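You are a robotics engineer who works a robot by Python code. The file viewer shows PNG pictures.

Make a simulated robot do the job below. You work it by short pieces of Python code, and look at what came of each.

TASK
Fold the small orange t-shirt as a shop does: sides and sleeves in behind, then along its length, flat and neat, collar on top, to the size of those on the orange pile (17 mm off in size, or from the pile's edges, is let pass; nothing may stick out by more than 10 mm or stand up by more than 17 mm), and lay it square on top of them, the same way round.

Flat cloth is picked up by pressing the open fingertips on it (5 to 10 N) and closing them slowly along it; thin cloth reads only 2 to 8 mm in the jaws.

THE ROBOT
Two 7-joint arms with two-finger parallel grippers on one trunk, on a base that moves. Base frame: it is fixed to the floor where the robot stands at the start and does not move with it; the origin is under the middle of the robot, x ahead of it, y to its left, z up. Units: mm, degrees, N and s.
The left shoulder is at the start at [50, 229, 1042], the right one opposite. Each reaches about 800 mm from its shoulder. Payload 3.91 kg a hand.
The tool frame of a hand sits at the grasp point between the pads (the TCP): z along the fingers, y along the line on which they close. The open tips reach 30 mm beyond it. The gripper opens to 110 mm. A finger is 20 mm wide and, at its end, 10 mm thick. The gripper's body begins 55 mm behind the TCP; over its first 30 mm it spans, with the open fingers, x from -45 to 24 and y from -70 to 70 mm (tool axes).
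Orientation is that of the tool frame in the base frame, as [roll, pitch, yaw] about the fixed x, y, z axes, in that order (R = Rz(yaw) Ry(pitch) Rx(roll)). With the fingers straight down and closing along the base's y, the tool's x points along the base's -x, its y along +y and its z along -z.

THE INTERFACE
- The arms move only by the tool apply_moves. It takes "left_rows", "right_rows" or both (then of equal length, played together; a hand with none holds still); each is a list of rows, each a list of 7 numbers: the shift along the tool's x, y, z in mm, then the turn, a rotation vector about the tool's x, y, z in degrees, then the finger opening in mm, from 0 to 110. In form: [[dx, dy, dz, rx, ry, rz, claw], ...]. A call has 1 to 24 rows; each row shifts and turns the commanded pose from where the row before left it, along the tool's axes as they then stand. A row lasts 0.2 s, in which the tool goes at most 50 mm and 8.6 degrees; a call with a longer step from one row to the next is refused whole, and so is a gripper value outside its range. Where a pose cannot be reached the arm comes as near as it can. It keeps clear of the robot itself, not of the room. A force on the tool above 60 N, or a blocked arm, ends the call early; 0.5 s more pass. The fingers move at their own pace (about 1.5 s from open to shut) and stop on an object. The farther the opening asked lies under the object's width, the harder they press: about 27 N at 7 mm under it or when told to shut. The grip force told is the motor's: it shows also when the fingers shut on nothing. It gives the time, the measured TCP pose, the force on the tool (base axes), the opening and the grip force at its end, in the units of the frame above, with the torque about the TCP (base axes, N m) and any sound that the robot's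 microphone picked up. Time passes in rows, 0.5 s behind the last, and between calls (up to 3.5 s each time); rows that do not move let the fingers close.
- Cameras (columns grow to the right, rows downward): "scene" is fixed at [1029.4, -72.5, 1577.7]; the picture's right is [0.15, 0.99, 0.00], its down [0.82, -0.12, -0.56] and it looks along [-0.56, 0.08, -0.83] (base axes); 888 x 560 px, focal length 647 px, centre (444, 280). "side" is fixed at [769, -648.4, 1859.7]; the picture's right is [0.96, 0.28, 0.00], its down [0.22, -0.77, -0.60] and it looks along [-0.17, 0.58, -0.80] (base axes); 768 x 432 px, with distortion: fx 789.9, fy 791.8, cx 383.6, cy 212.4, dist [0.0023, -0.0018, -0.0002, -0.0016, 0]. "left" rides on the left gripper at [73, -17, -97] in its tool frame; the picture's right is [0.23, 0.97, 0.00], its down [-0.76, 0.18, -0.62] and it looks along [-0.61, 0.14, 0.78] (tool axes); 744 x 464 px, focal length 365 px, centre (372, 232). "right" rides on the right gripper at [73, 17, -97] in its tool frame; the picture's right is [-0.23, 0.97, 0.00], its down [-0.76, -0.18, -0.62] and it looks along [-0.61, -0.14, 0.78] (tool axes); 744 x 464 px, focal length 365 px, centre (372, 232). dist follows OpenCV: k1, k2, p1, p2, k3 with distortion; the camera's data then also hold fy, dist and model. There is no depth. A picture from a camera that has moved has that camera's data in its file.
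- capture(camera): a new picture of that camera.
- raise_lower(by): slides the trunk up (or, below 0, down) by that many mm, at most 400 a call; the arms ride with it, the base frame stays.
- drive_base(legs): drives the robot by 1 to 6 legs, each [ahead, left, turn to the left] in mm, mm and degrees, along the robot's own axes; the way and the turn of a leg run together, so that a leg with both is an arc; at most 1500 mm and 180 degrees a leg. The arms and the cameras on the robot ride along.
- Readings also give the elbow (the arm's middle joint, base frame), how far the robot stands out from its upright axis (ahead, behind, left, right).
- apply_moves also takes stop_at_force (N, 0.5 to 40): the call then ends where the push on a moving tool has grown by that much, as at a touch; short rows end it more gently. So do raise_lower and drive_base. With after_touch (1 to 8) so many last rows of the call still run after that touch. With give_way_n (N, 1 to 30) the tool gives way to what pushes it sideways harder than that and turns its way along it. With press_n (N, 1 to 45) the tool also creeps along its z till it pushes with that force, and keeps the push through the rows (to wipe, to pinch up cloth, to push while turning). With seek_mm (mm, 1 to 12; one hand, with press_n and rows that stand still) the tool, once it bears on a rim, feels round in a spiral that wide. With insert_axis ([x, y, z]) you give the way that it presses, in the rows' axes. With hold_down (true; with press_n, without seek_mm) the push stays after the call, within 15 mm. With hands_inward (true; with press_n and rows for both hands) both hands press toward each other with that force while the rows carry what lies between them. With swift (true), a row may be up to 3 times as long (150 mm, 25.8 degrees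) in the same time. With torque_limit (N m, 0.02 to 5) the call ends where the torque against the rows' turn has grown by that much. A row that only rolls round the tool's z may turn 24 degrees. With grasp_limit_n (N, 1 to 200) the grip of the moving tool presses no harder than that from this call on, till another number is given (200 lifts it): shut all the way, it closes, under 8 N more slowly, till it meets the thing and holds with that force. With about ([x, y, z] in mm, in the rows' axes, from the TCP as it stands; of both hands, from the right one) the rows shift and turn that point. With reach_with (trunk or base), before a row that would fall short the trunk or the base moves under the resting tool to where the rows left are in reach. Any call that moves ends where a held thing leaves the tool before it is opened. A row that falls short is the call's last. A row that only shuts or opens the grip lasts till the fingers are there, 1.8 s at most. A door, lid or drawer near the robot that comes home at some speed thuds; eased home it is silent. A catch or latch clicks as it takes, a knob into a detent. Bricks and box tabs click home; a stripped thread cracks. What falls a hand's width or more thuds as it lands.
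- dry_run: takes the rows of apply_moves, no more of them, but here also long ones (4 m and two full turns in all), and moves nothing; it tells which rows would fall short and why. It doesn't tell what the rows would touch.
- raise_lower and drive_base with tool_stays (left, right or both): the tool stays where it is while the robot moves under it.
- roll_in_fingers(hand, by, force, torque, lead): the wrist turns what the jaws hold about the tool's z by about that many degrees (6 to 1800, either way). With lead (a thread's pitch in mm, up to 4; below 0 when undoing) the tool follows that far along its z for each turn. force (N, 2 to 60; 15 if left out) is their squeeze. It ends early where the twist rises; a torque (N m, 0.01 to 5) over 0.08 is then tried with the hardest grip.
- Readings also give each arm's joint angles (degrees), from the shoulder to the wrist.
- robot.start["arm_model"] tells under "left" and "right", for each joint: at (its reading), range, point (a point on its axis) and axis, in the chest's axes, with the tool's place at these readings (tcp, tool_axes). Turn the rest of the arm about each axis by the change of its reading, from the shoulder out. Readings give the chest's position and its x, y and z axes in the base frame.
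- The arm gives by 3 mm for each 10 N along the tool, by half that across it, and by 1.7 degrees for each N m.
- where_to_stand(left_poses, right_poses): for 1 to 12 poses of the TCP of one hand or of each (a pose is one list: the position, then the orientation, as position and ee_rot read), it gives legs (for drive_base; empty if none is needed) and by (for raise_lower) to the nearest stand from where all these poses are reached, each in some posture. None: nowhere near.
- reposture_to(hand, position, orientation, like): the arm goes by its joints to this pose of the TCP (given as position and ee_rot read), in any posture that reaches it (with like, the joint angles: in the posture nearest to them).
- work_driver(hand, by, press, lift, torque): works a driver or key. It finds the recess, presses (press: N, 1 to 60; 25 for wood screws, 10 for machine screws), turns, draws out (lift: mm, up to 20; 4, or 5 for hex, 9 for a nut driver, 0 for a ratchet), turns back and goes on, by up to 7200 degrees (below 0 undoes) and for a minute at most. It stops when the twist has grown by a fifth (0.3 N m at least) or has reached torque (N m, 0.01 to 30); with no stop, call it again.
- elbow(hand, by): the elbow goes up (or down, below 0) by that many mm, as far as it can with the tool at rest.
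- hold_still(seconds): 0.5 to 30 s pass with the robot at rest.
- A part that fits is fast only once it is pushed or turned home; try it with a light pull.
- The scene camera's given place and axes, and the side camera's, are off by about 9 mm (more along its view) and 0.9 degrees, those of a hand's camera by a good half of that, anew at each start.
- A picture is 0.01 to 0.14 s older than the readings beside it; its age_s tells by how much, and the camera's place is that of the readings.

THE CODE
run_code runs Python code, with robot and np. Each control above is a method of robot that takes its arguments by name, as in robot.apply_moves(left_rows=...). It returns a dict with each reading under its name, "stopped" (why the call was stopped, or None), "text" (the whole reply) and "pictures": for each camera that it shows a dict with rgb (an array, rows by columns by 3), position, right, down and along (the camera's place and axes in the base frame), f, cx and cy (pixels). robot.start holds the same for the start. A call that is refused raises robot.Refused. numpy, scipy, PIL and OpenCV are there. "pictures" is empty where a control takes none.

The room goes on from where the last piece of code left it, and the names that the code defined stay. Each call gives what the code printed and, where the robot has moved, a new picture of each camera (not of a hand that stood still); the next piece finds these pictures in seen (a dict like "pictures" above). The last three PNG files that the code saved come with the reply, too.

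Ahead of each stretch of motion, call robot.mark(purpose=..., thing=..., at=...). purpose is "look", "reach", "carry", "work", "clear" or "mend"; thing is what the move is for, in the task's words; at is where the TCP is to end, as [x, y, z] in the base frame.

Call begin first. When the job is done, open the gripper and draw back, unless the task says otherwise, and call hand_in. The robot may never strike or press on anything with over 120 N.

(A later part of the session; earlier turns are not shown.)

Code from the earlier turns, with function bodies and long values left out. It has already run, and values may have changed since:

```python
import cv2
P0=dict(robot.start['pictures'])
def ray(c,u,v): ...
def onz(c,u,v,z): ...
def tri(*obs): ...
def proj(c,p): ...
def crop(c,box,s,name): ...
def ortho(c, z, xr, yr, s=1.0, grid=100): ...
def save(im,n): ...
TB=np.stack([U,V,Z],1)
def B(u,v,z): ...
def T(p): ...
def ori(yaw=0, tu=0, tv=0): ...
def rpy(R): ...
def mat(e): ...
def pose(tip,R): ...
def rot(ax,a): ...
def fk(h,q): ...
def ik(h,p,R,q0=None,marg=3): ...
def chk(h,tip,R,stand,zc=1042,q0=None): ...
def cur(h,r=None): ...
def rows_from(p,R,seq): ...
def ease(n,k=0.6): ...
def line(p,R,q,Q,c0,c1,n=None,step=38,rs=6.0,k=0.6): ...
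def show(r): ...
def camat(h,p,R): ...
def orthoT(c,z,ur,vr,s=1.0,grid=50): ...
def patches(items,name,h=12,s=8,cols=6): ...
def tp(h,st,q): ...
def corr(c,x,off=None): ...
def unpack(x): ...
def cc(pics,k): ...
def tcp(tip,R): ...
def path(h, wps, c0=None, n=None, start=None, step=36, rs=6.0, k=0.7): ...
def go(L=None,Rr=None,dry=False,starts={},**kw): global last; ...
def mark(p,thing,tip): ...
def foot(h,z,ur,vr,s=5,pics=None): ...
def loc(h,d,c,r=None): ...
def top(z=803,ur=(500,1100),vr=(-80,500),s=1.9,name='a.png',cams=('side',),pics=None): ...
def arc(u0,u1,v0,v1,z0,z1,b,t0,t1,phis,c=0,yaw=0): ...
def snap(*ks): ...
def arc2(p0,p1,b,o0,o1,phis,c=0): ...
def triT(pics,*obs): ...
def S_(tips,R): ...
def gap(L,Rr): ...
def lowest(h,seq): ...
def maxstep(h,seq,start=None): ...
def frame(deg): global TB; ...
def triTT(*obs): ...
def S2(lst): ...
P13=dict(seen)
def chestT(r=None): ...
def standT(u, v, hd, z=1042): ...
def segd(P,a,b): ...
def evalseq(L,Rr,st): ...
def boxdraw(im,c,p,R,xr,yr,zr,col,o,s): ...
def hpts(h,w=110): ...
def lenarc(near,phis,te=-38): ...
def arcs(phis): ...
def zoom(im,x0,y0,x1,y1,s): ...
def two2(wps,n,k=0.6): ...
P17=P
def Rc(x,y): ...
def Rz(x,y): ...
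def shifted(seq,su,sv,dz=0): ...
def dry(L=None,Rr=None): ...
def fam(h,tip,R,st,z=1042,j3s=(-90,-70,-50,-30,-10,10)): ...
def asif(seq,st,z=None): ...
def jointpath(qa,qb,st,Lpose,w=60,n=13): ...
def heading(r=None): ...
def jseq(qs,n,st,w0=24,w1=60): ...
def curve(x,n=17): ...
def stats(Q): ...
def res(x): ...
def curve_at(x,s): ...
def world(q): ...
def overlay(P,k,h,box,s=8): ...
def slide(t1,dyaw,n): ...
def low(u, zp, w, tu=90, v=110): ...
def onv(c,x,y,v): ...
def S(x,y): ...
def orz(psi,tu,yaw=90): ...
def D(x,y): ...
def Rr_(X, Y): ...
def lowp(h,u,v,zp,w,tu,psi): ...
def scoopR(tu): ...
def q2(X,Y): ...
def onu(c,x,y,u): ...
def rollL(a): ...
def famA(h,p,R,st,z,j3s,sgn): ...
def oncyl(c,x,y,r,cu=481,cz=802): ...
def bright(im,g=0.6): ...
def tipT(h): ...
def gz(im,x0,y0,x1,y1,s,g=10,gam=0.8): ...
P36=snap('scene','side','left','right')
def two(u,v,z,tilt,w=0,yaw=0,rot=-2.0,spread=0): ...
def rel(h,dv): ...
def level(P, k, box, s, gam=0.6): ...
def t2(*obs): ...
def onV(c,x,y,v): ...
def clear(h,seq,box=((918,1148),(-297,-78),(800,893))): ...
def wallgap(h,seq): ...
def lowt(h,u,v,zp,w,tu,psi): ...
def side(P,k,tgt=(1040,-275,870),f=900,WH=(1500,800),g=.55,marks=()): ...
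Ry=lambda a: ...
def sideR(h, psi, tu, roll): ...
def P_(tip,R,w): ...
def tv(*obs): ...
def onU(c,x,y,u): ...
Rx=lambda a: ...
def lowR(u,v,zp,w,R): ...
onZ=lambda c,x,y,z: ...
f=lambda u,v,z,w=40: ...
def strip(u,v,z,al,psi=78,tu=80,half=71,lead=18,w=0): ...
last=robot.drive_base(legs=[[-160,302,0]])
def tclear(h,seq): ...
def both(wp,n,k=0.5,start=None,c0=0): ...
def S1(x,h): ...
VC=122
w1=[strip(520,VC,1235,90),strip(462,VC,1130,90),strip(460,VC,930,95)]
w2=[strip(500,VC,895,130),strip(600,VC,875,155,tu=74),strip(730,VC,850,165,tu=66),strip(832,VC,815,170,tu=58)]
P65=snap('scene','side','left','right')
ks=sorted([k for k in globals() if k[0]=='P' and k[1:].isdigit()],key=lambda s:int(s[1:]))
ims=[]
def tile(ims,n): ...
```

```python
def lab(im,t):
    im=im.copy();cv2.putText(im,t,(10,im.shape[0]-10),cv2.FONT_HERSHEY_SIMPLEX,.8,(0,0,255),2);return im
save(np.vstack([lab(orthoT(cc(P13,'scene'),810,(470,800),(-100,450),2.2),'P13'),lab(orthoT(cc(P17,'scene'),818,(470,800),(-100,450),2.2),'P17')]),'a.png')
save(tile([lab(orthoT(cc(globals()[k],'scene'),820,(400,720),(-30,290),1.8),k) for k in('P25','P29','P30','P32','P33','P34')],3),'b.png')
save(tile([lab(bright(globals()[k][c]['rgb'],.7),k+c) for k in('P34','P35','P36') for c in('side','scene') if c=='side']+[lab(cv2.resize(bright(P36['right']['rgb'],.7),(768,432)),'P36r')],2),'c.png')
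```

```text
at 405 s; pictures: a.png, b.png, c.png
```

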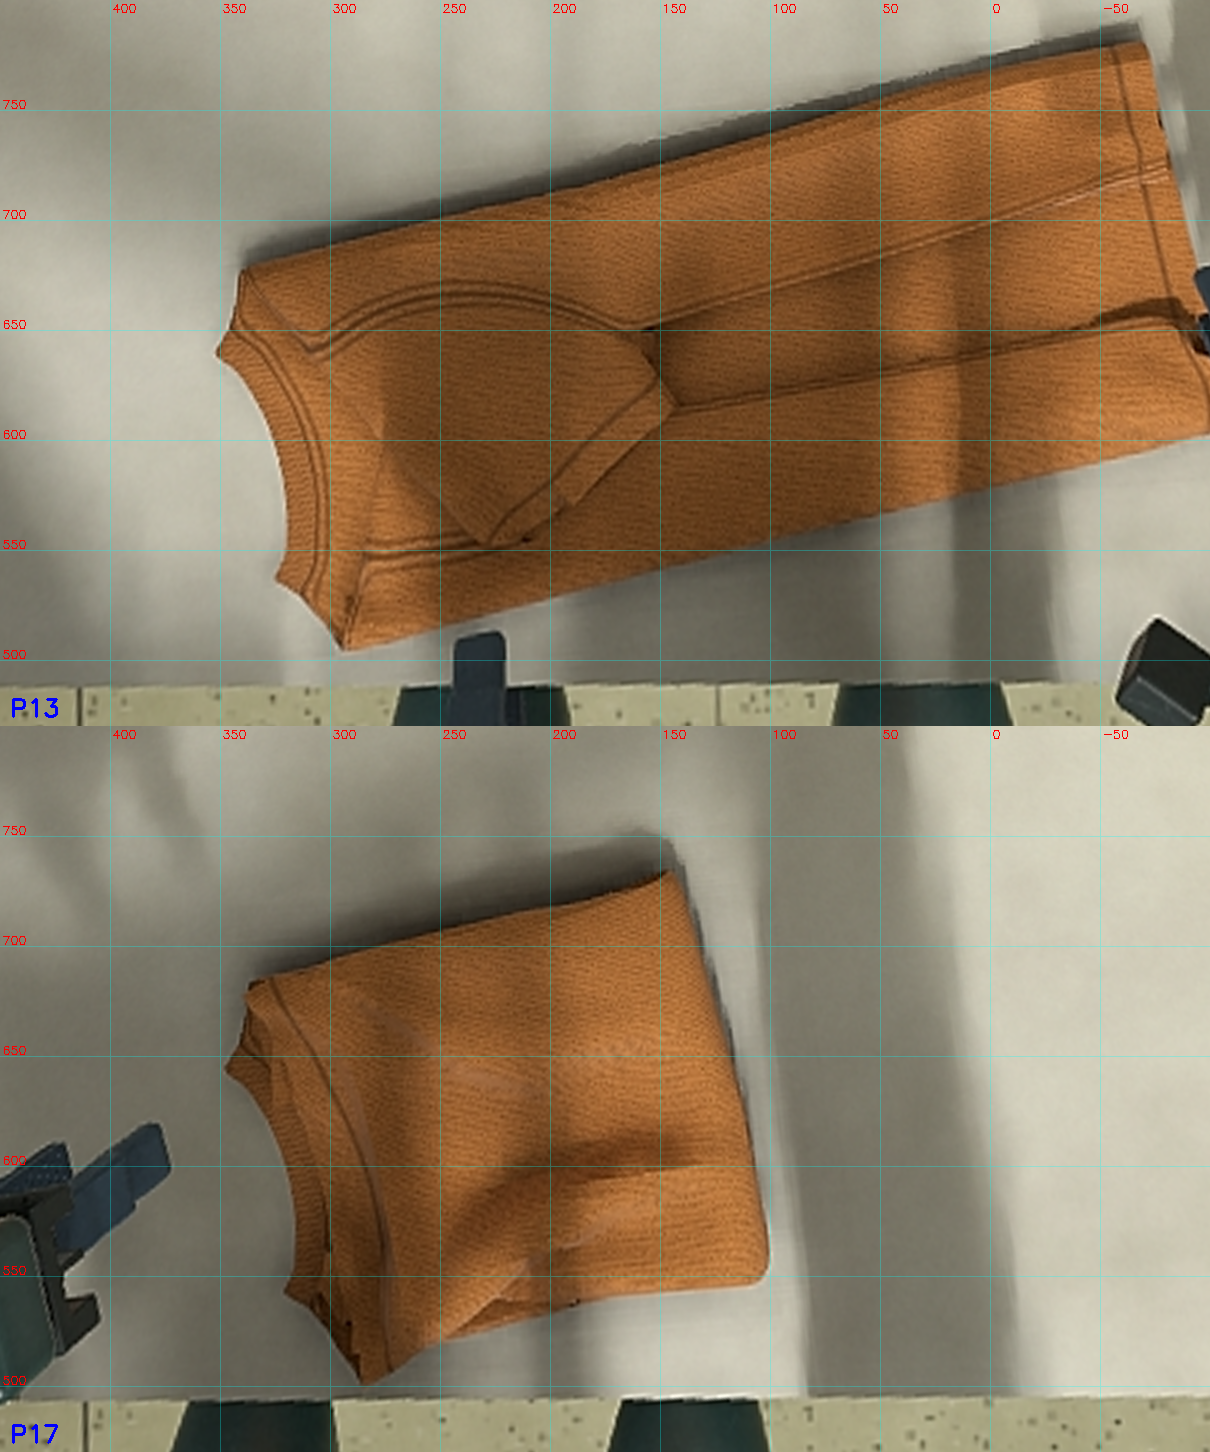

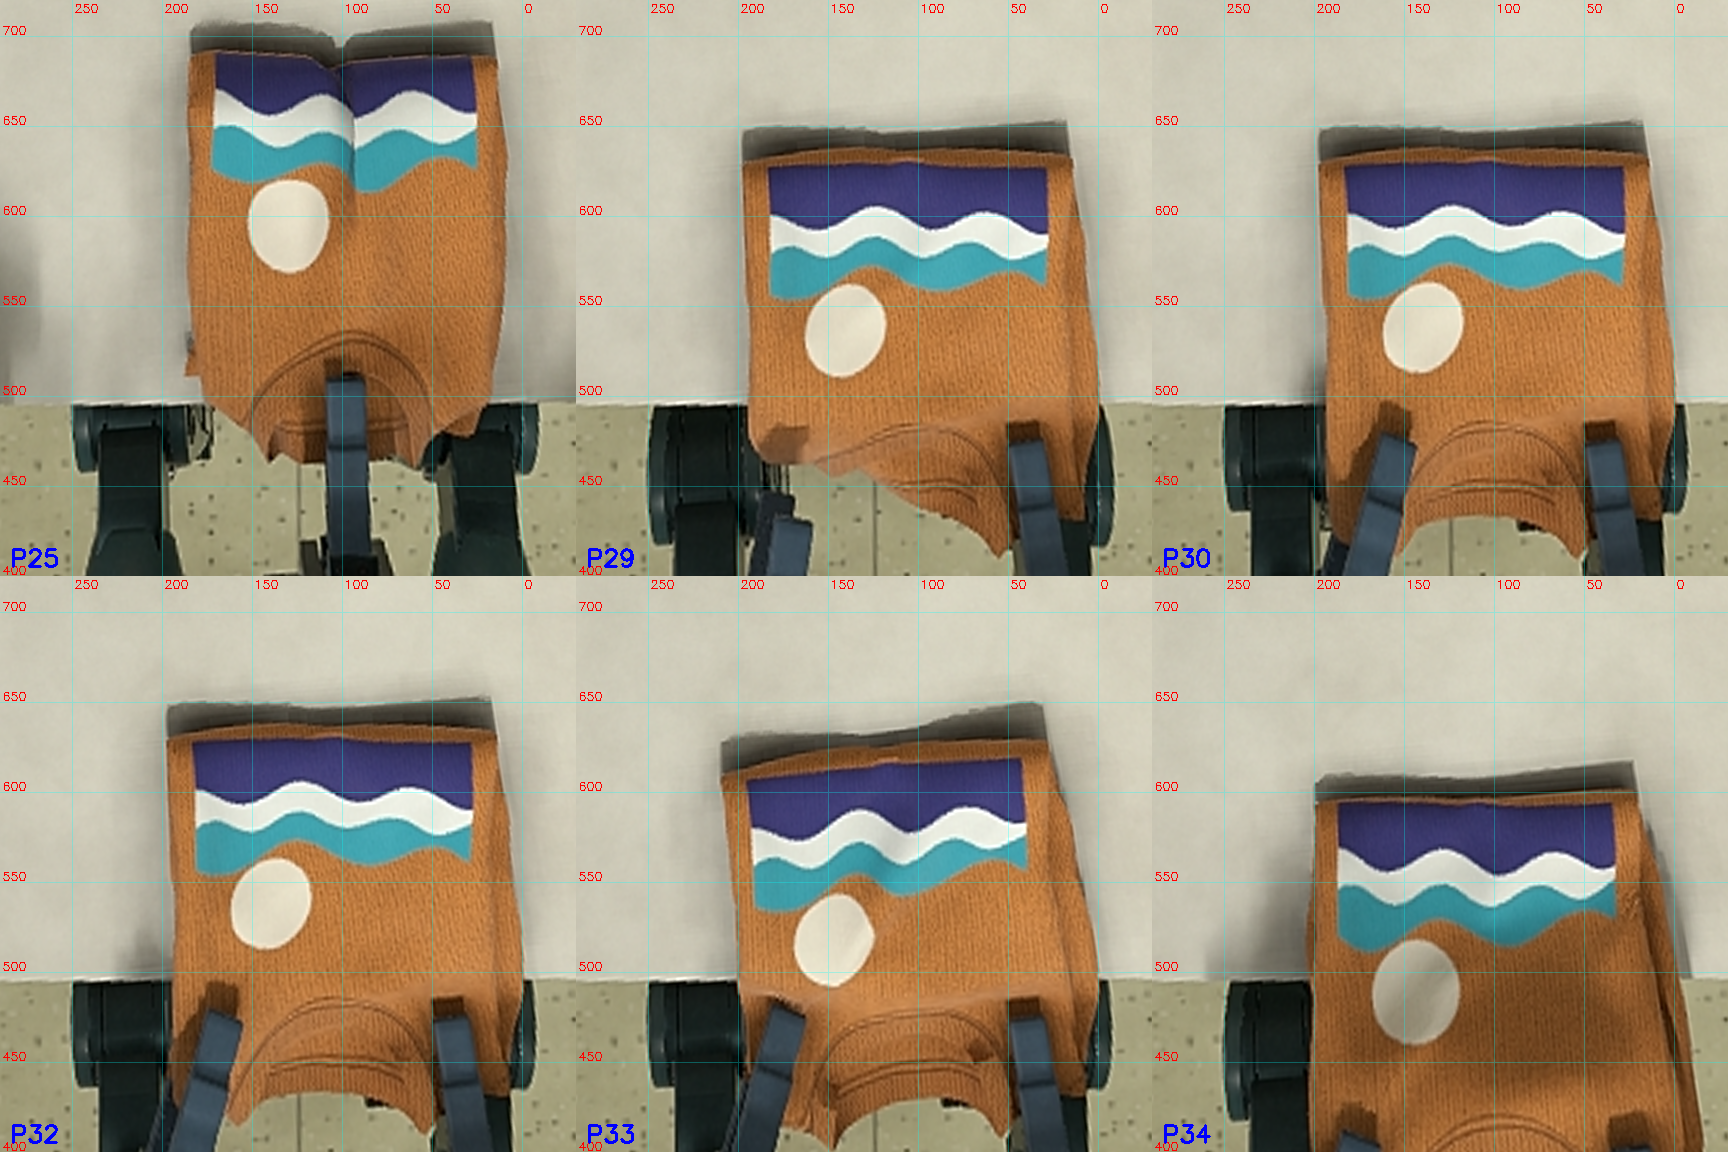

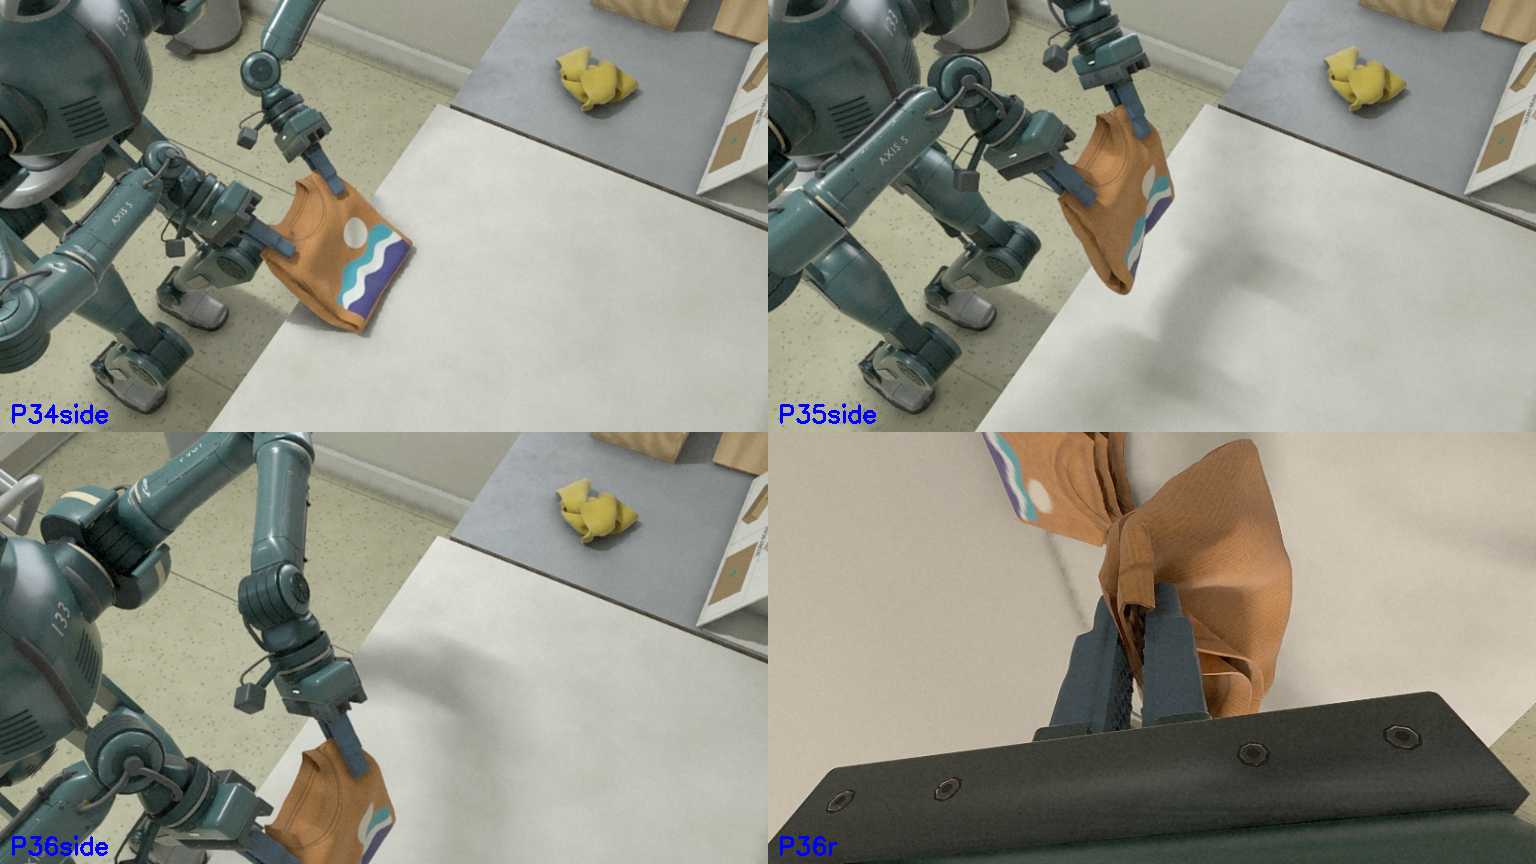

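```python
cu=208.3
def relplan(X1,dz=0,tu=(80,78,72,62),psi=78,al=(100,130,152,165),X2=None):
    u0=cu+X1
    return [strip(u0+10,122,1130+dz,92,psi,80),strip(u0,122,935+dz,al[0],psi,tu[0]),strip(u0+40,122,895+dz,al[1],psi,tu[1]),strip(u0+120,122,870+dz,al[2],psi,tu[2]),strip(X2 or u0+150,122,820+dz,al[3],psi,tu[3])]
for X1 in(380,430,480,530):
  for dz in(0,-100,100):
    wp=relplan(X1,dz);L,Rr=both(wp,24)
    print(X1,dz,dry(L,Rr)[:420])
```

```text
380 0 every row is in reach
380 -100 every row is in reach
380 100 every row is in reach
430 0 every row is in reach
430 -100 every row is in reach
430 100 every row is in reach
480 0 every row is in reach
480 -100 every row is in reach
480 100 every row is in reach
530 0 left hand would fall short: row 24 (row 24: joint 3, 4 at its end (1 is at the shoulder); short by 8.0 mm and 2.0 degrees; the last pose is in reach with the trunk moved by -50.0 mm; with reach_with the robot looks for a place from which the rows are in reach)
530 -100 left hand would fall short: row 21, 22, 23, 24 (row 21: the arm is stretched; short by 4.0 mm and 1.0 degrees; the last pose is in reach with the trunk moved by -150.0 mm; with reach_with the robot looks for a place from which the rows are in reach)
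right hand would fall short: row 24 (row 24: the arm is stretched; short by 11.0 mm and 3.0 degrees; the last pose is in reach with the trunk moved by -50.0 mm; with reac
530 100 every row is in reach
at 405 s; pictures: scene, side
```

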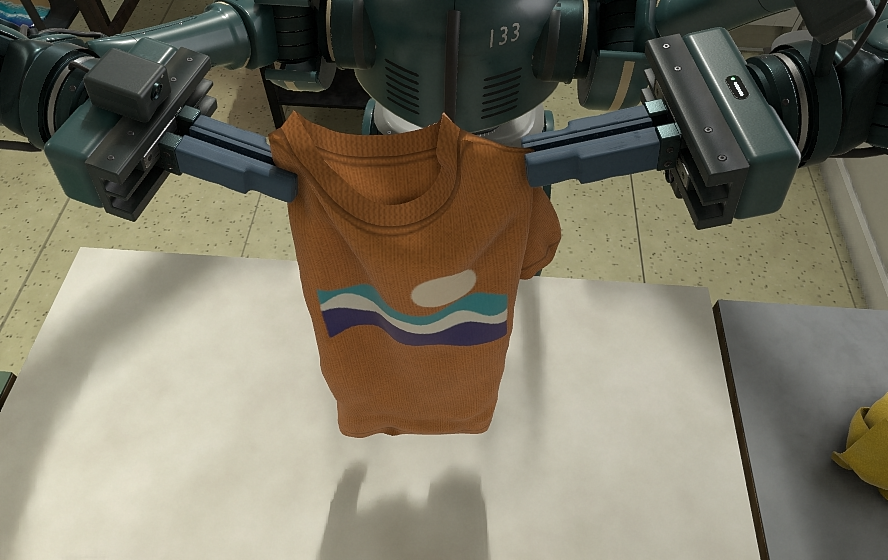

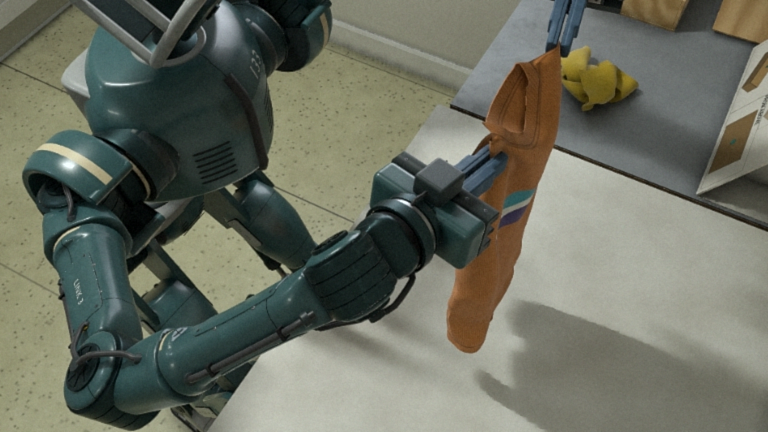

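```python
def relplan2(X1,dz=0,psi=78):
    s=cu+X1-460
    return [strip(s+480,122,1215+dz,91,psi,80),strip(s+458,122,1100+dz,94,psi,80),strip(s+460,122,935+dz,102,psi,80),strip(s+500,122,895+dz,130,psi,78),strip(s+600,122,872+dz,152,psi,74),strip(s+730,122,850+dz,162,psi,68),strip(s+832,122,820+dz,166,psi,62)]
for X1 in(290,320,350):
  for dz in(0,60,120):
    wp=relplan2(X1,dz);L,Rr=both(wp,24)
    print(X1,dz,dry(L,Rr)[:520])
```

```text
290 0 left hand would fall short: row 5, 6, 7, 8, 9, 10, 11, 12, 13, 14 (row 5: joint 1, 5 at its end (1 is at the shoulder); short by 27.0 mm and 0.0 degrees; another posture of the arm reaches the last pose; with reach_with the robot looks for a place from which the rows are in reach)
right hand would fall short: row 9, 10, 11, 12, 13, 14, 15 (row 9: joint 4 at its end (1 is at the shoulder); short by 25.0 mm and 1.0 degrees; another posture of the arm reaches the last pose; with reach_with the robot looks for a place 
290 60 left hand would fall short: row 5, 6, 7, 8, 9, 10, 11, 12, 13, 14, 15 (row 5: joint 1, 5 at its end (1 is at the shoulder); short by 32.0 mm and 0.0 degrees; another posture of the arm reaches the last pose; with reach_with the robot looks for a place from which the rows are in reach)
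right hand would fall short: row 10, 11, 12, 13, 14, 15 (row 10: joint 4 at its end (1 is at the shoulder); short by 39.0 mm and 1.0 degrees; another posture of the arm reaches the last pose; with reach_with the robot looks for a plac
290 120 left hand would fall short: row 5, 6, 7, 8, 9, 10, 11, 12, 13, 14, 15 (row 5: joint 1, 5 at its end (1 is at the shoulder); short by 31.0 mm and 0.0 degrees; another posture of the arm reaches the last pose; with reach_with the robot looks for a place from which the rows are in reach)
right hand would fall short: row 11, 12, 13, 14 (row 11: joint 4 at its end (1 is at the shoulder); short by 38.0 mm and 1.0 degrees; another posture of the arm reaches the last pose; with reach_with the robot looks for a place from w
320 0 left hand would fall short: row 5, 6, 7, 8, 9, 10, 11, 12, 24 (row 5: joint 1, 5 at its end (1 is at the shoulder); short by 11.0 mm and 0.0 degrees; no clear posture reaches the last pose from here; it does with the base 100.0 mm ahead and 0.0 to the left; it does with the tool turned by [15.0, -12.0, 23.0] degrees about the base axes; with reach_with the robot looks for a place from which the rows are in reach)
320 60 left hand would fall short: row 5, 6, 7, 8, 9, 10, 11, 12, 13, 24 (row 5: joint 1, 5 at its end (1 is at the shoulder); short by 18.0 mm and 0.0 degrees; no clear posture reaches the last pose from here; it does with the base 100.0 mm ahead and 0.0 to the left; it does with the tool turned by [15.0, -12.0, 23.0] degrees about the base axes; with reach_with the robot looks for a place from which the rows are in reach)
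320 120 left hand would fall short: row 5, 6, 7, 8, 9, 10, 11, 12, 13, 14, 24 (row 5: joint 1, 5 at its end (1 is at the shoulder); short by 16.0 mm and 0.0 degrees; no clear posture reaches the last pose from here; it does with the base 100.0 mm ahead and 0.0 to the left; it does with the tool turned by [15.0, -12.0, 23.0] degrees about the base axes; with reach_with the robot looks for a place from which the rows are in reach)
350 0 left hand would fall short: row 9, 23, 24 (row 9: joint 3, 5 at its end (1 is at the shoulder); short by 56.0 mm and 2.0 degrees; no clear posture reaches the last pose from here; it does with the base 100.0 mm ahead and 0.0 to the left; with reach_with the robot looks for a place from which the rows are in reach)
right hand would fall short: row 24 (row 24: the arm is stretched; short by 19.0 mm and 1.0 degrees; no clear posture reaches the last pose from here; it does with the base 100.0 mm ahead and 0.0 to the l
350 60 left hand would fall short: row 6, 7, 8, 10, 23, 24 (row 6: joint 1, 5 at its end (1 is at the shoulder); short by 20.0 mm and 1.0 degrees; no clear posture reaches the last pose from here; it does with the base 100.0 mm ahead and 0.0 to the left; it does with the tool turned by [-7.0, -14.0, 26.0] degrees about the base axes; with reach_with the robot looks for a place from which the rows are in reach)
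right hand would fall short: row 24 (row 24: the arm is stretched; short by 10.0 mm and 1.0 degrees; no clear pos
350 120 left hand would fall short: row 6, 7, 8, 9, 23, 24 (row 6: joint 1, 5 at its end (1 is at the shoulder); short by 15.0 mm and 1.0 degrees; no clear posture reaches the last pose from here; it does with the base 100.0 mm ahead and 0.0 to the left; it does with the tool turned by [-7.0, -14.0, 26.0] degrees about the base axes; with reach_with the robot looks for a place from which the rows are in reach)
right hand would fall short: row 24 (row 24: the arm is stretched; short by 7.0 mm and 0.0 degrees; no clear postu
at 405 s; pictures: scene, side
```

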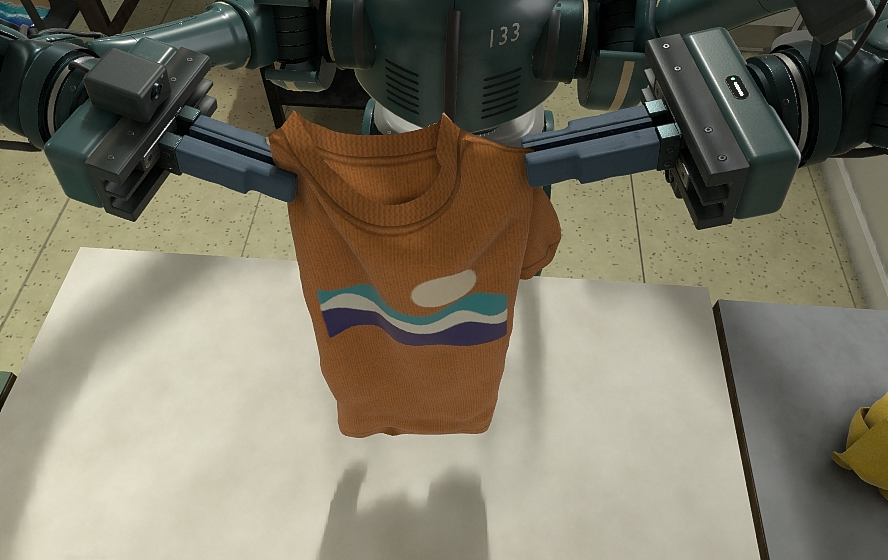

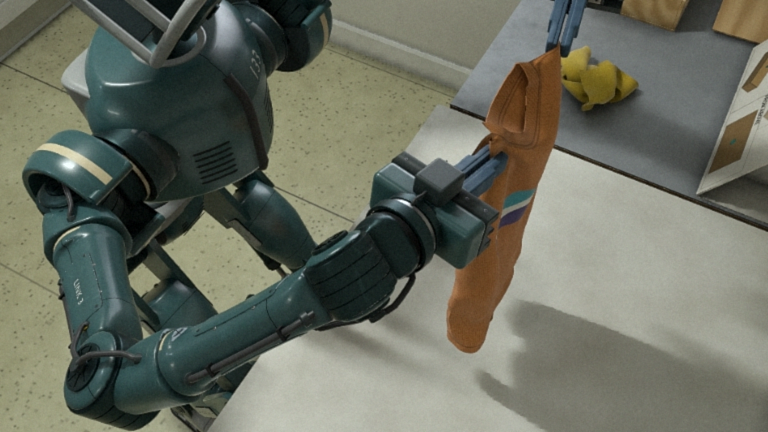

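```python
mark('mend','small orange t-shirt',(458,122,960))
last=robot.drive_base(legs=[[-190,0,0]]);show(last)
print(heading())
wp=[strip(490,122,1235,91),strip(460,122,1130,94),strip(457,122,960,100)]
L,Rr=both(wp,14,k=.8)
print(dry(L,Rr),tclear('left',L),tclear('right',Rr))
```

```text
t 407.2 stopped None
left tip [ 558.3  190.8 1297.6] z [ 0.19 -0.96 -0.18] y [-0.98 -0.2  -0.01] F [-1.6 -0.4 -0.2] w 3.0 g 15.9 q [147.4, 28.8, -138.8, 65.7, -149.7, -61.6, 107.4]
right tip [ 557.6   48.3 1262.4] z [ 0.21  0.96 -0.17] y [-0.98  0.21  0.  ] F [-0.2 -0.5 -0.1] w 3.9 g 15.1 q [105.6, 38.8, -64.5, 71.7, 140.5, -61.5, -37.4]
chest [  19.5  127.6 1042.1]
-0.773507183367984
every row is in reach [465. 458. 446. 428. 403. 367. 328. 291. 255. 222. 194. 171. 155. 146.] [381. 374. 362. 344. 319. 284. 246. 209. 174. 142. 114.  91.  75.  72.]
at 407 s; pictures: scene, right, left, side
```

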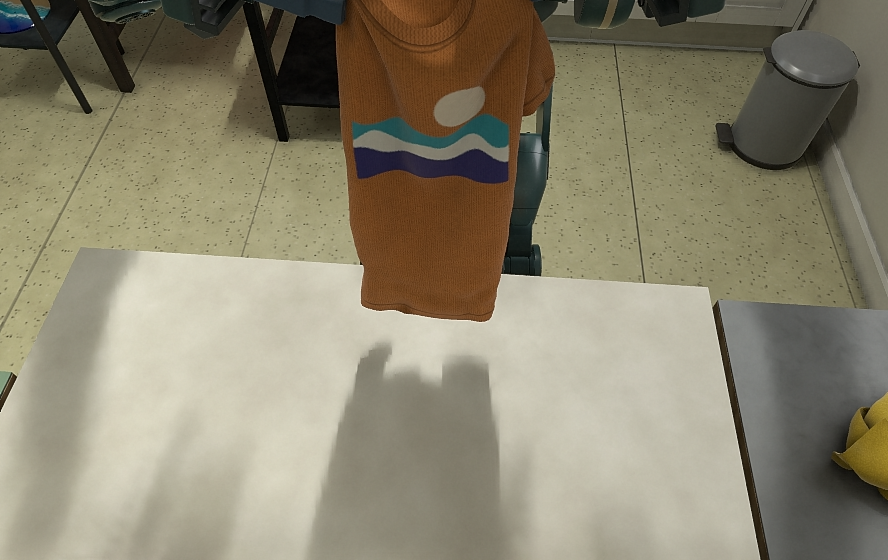

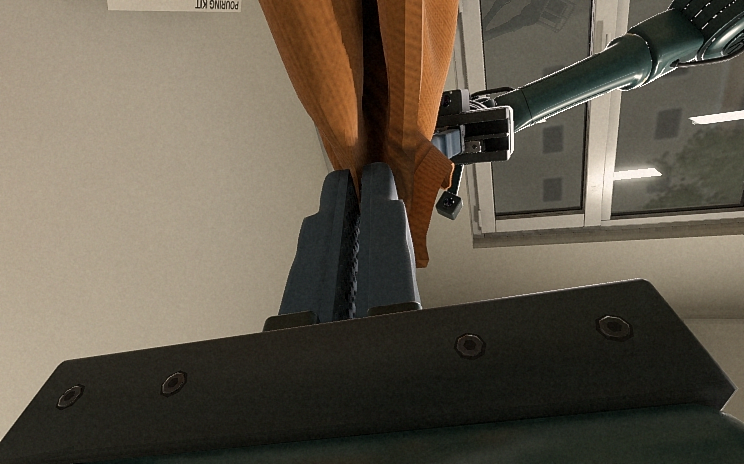

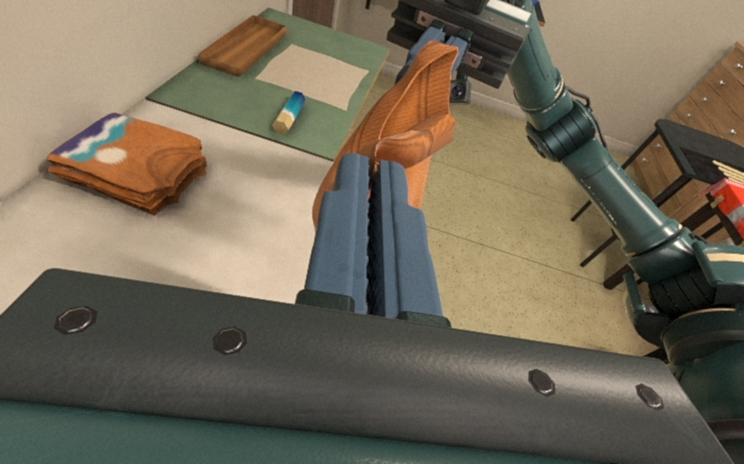

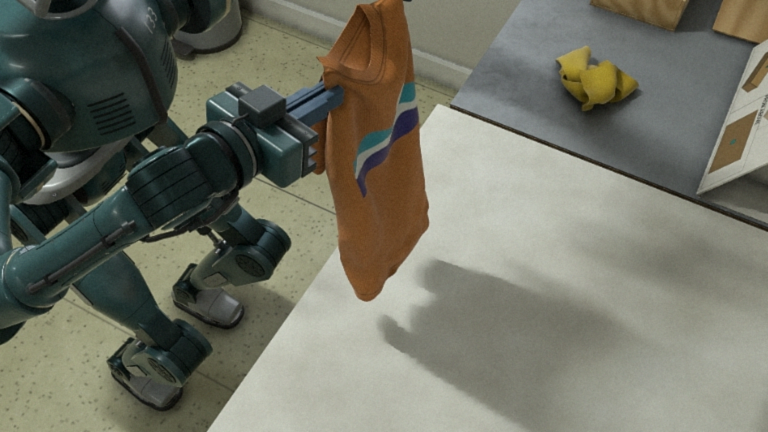

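```python
wp=[strip(475,122,1255,91),strip(442,122,1185,93),strip(440,122,1060,96),strip(452,122,950,102)]
L,Rr=both(wp,17,k=.8)
print(tclear('left',L),tclear('right',Rr))
go(L,Rr)
P66=snap('scene','side','left','right')
```

```text
[469. 467. 463. 455. 443. 421. 388. 354. 320. 286. 253. 223. 196. 174. 156. 143. 135.] [385. 383. 379. 371. 360. 338. 305. 272. 238. 204. 172. 142. 116.  94.  82.  79.  76.]
t 415.9 stopped None
left tip [455.4 193.5 967.7] z [ 0.2  -0.96 -0.17] y [-0.95 -0.24  0.21] F [-1.5 -0.5 -0.2] w 3.0 g 16.5 q [122.8, 59.1, -136.8, 119.0, -149.9, -27.6, 70.7]
right tip [449.2  51.4 932.3] z [ 0.2   0.96 -0.18] y [-0.95  0.24  0.2 ] F [-0.4 -0.5 -0.2] w 3.9 g 14.6 q [59.8, 64.8, -68.3, 117.5, 145.0, -30.3, -59.4]
chest [  19.1  127.6 1042.1]
  > left joints allow a turn about the tool's z of: [250.0, -110.0]
  > right joints allow a turn about the tool's z of: [240.0, -140.0]
at 416 s; pictures: scene, right, left, side
```

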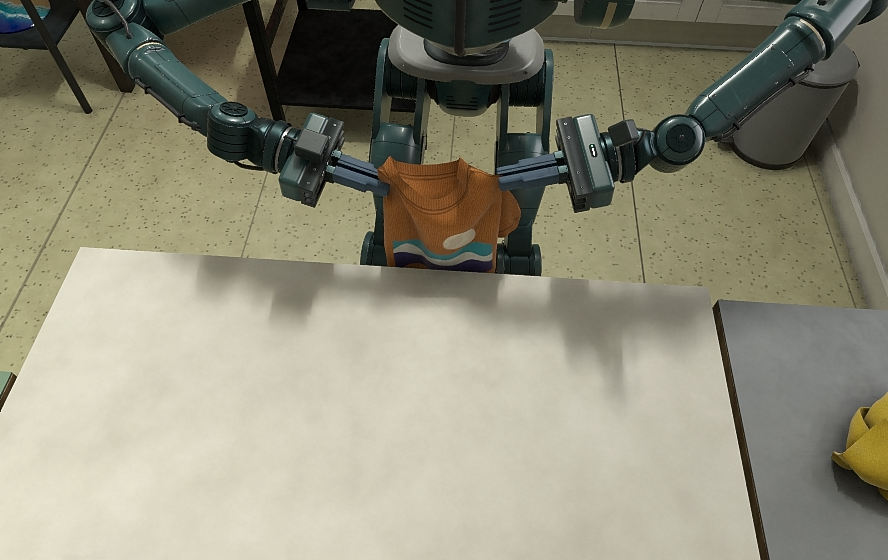

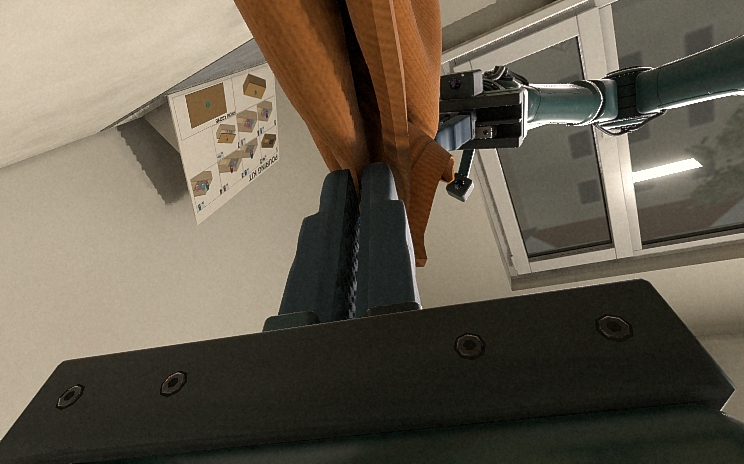

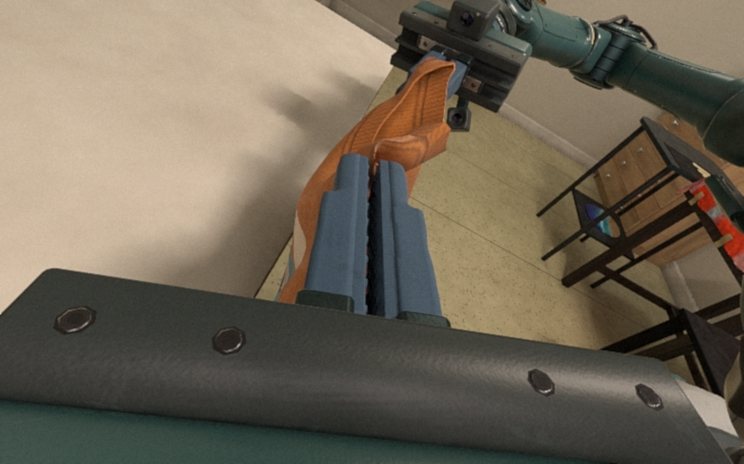

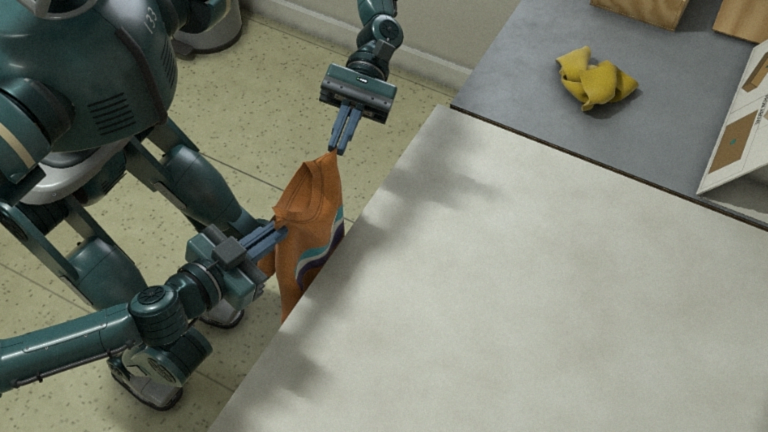

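```python
wp=[strip(485,122,900,125,78,78),strip(535,122,868,150,78,74),strip(612,122,852,162,78,70)]
L,Rr=both(wp,16,k=.7)
print(tclear('left',L),tclear('right',Rr))
mark('mend','small orange t-shirt',(832,122,820))
if min(tclear('left',L).min(),tclear('right',Rr).min())>10: go(L,Rr)
P67=snap('scene','side','left','right')
save(bright(zoom(P67['scene']['rgb'],300,200,600,420,4),.75),'a.png')
```

```text
[131. 125. 117. 108.  95.  82.  70.  59.  50.  42.  35.  30.  25.  22.  20.  19.] [75. 77. 74. 75. 64. 52. 42. 34. 27. 21. 17. 13. 11.  9.  8.  8.]
at 416 s; pictures: a.png
```

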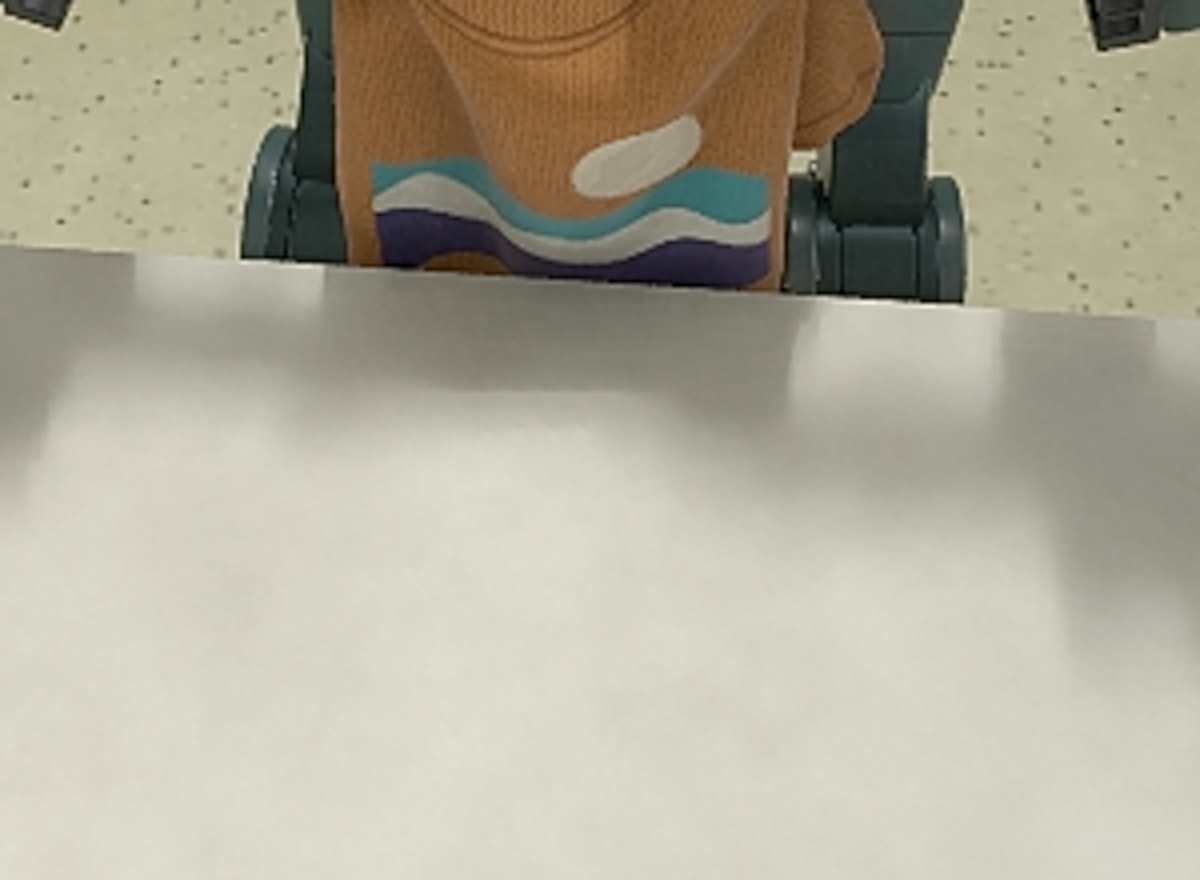

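```python
wp=[strip(485,122,900,125,78,77),strip(535,122,868,150,78,71),strip(610,122,854,162,78,65)]
L,Rr=both(wp,16,k=.7)
print(tclear('left',L),tclear('right',Rr))
if min(tclear('left',L).min(),tclear('right',Rr).min())>12: go(L,Rr)
P67=snap('scene','side','left','right')
save(bright(zoom(P67['scene']['rgb'],300,200,600,420,4),.75),'a.png')
```

```text
[132. 125. 118. 109.  96.  83.  71.  62.  53.  46.  40.  36.  34.  32.  31.  30.] [75. 77. 74. 75. 64. 53. 43. 36. 30. 25. 21. 19. 19. 19. 19. 19.]
t 420.6 stopped None
left tip [628.7 192.1 859.7] z [ 0.18 -0.89 -0.42] y [-0.22 -0.46  0.86] F [-1.7 -0.5 -0.1] w 2.8 g 16.6 q [108.6, 24.6, -147.7, 69.5, -142.9, -48.1, 135.7]
right tip [591.8  50.8 847.9] z [ 0.19  0.89 -0.42] y [-0.21  0.46  0.86] F [-0.4 -0.5  0.2] w 3.9 g 15.2 q [73.8, 42.7, -83.0, 79.0, 139.8, -44.8, -0.5]
chest [  19.1  127.5 1042.1]
  > left joints allow a turn about the tool's z of: [320.0, -30.0]
  > right joints allow a turn about the tool's z of: [180.0, -180.0]
at 421 s; pictures: scene, right, left, side, a.png
```

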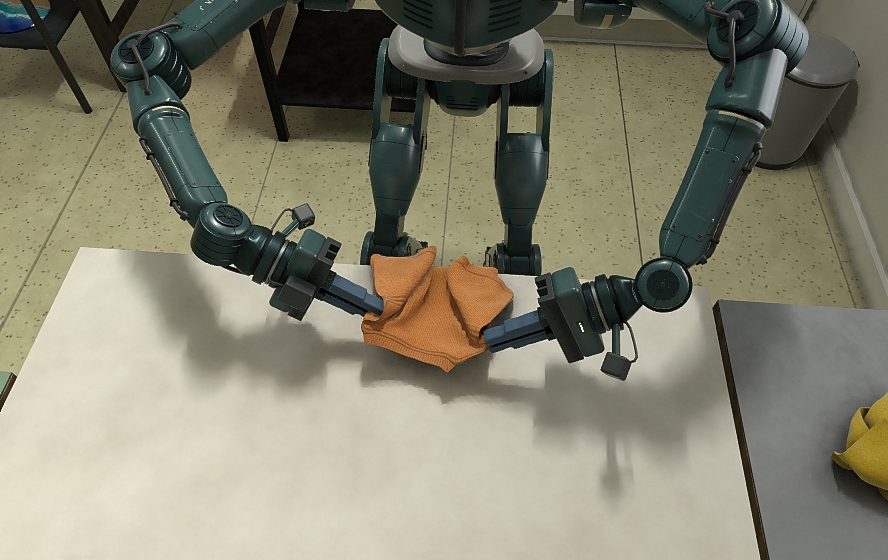

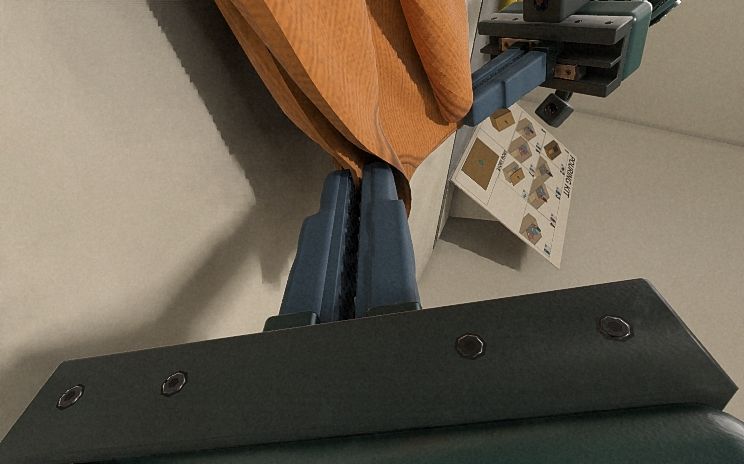

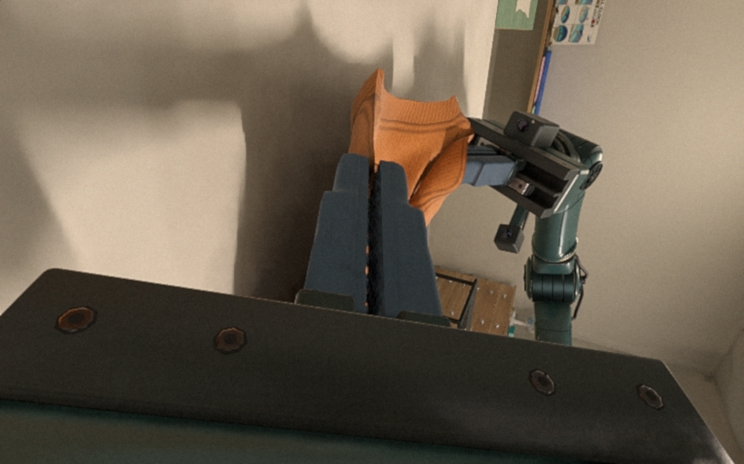

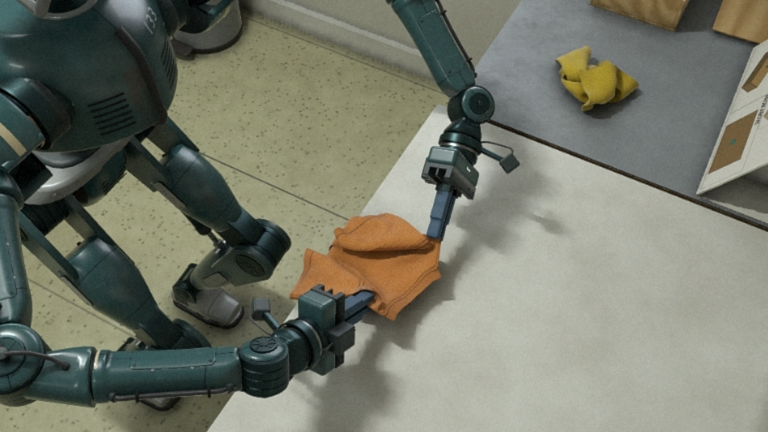

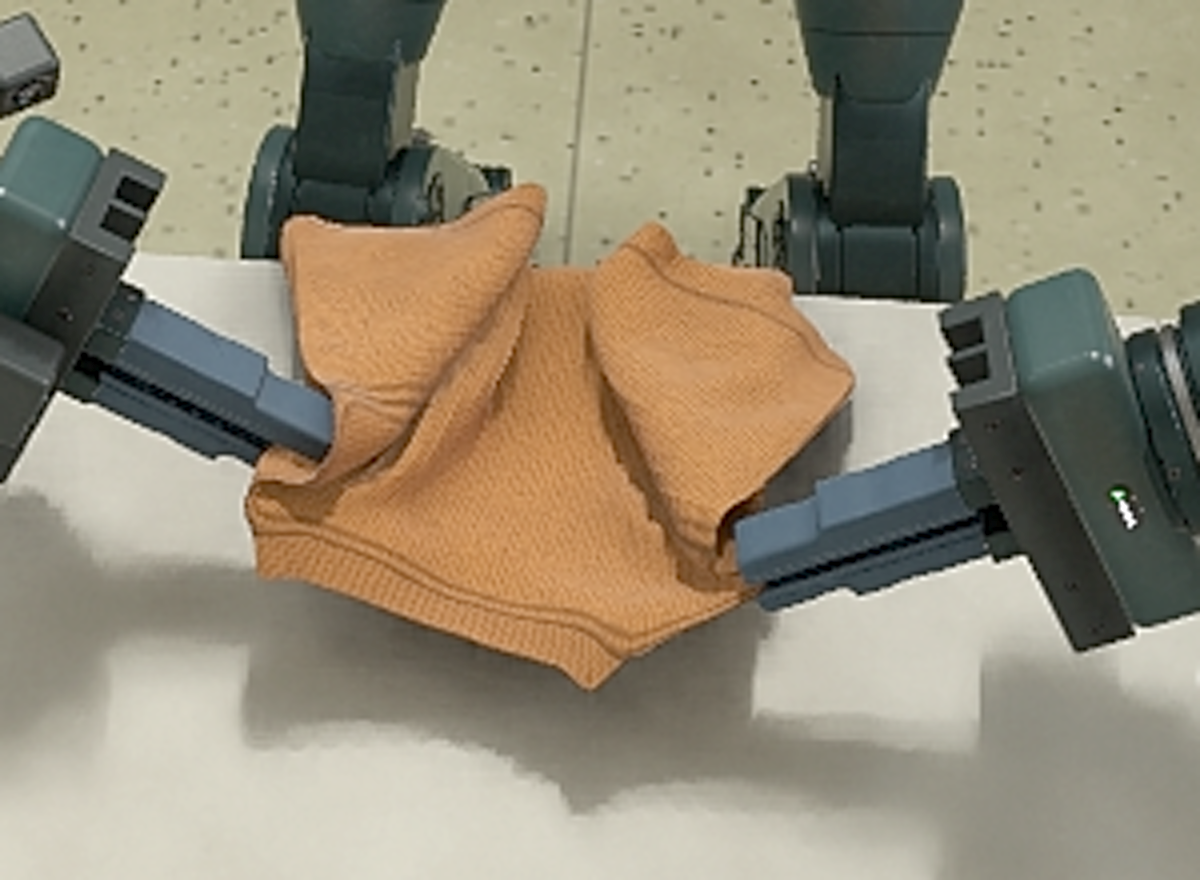

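```python
last=robot.drive_base(legs=[[200,0,0]]);show(last)
P68=snap('scene','side','left','right')
save(orthoT(cc(P68,'scene'),810,(420,890),(-40,300),2.4),'a.png')
save(bright(zoom(P68['side']['rgb'],240,180,600,432,4),.75),'b.png')
```

```text
t 422.9 stopped None
left tip [827.2 190.6 859.5] z [ 0.19 -0.89 -0.42] y [-0.22 -0.46  0.86] F [-1.3 -0.6 -0.2] w 2.8 g 16.8 q [108.6, 25.0, -147.6, 69.8, -142.7, -47.7, 135.2]
right tip [790.7  48.1 848. ] z [ 0.19  0.89 -0.42] y [-0.21  0.46  0.86] F [-0.2 -0.  -0.2] w 3.9 g 15.1 q [73.8, 42.7, -83.0, 79.0, 139.8, -44.7, -0.5]
chest [ 217.9  125.  1042. ]
at 424 s; pictures: scene, right, left, side, a.png, b.png
```

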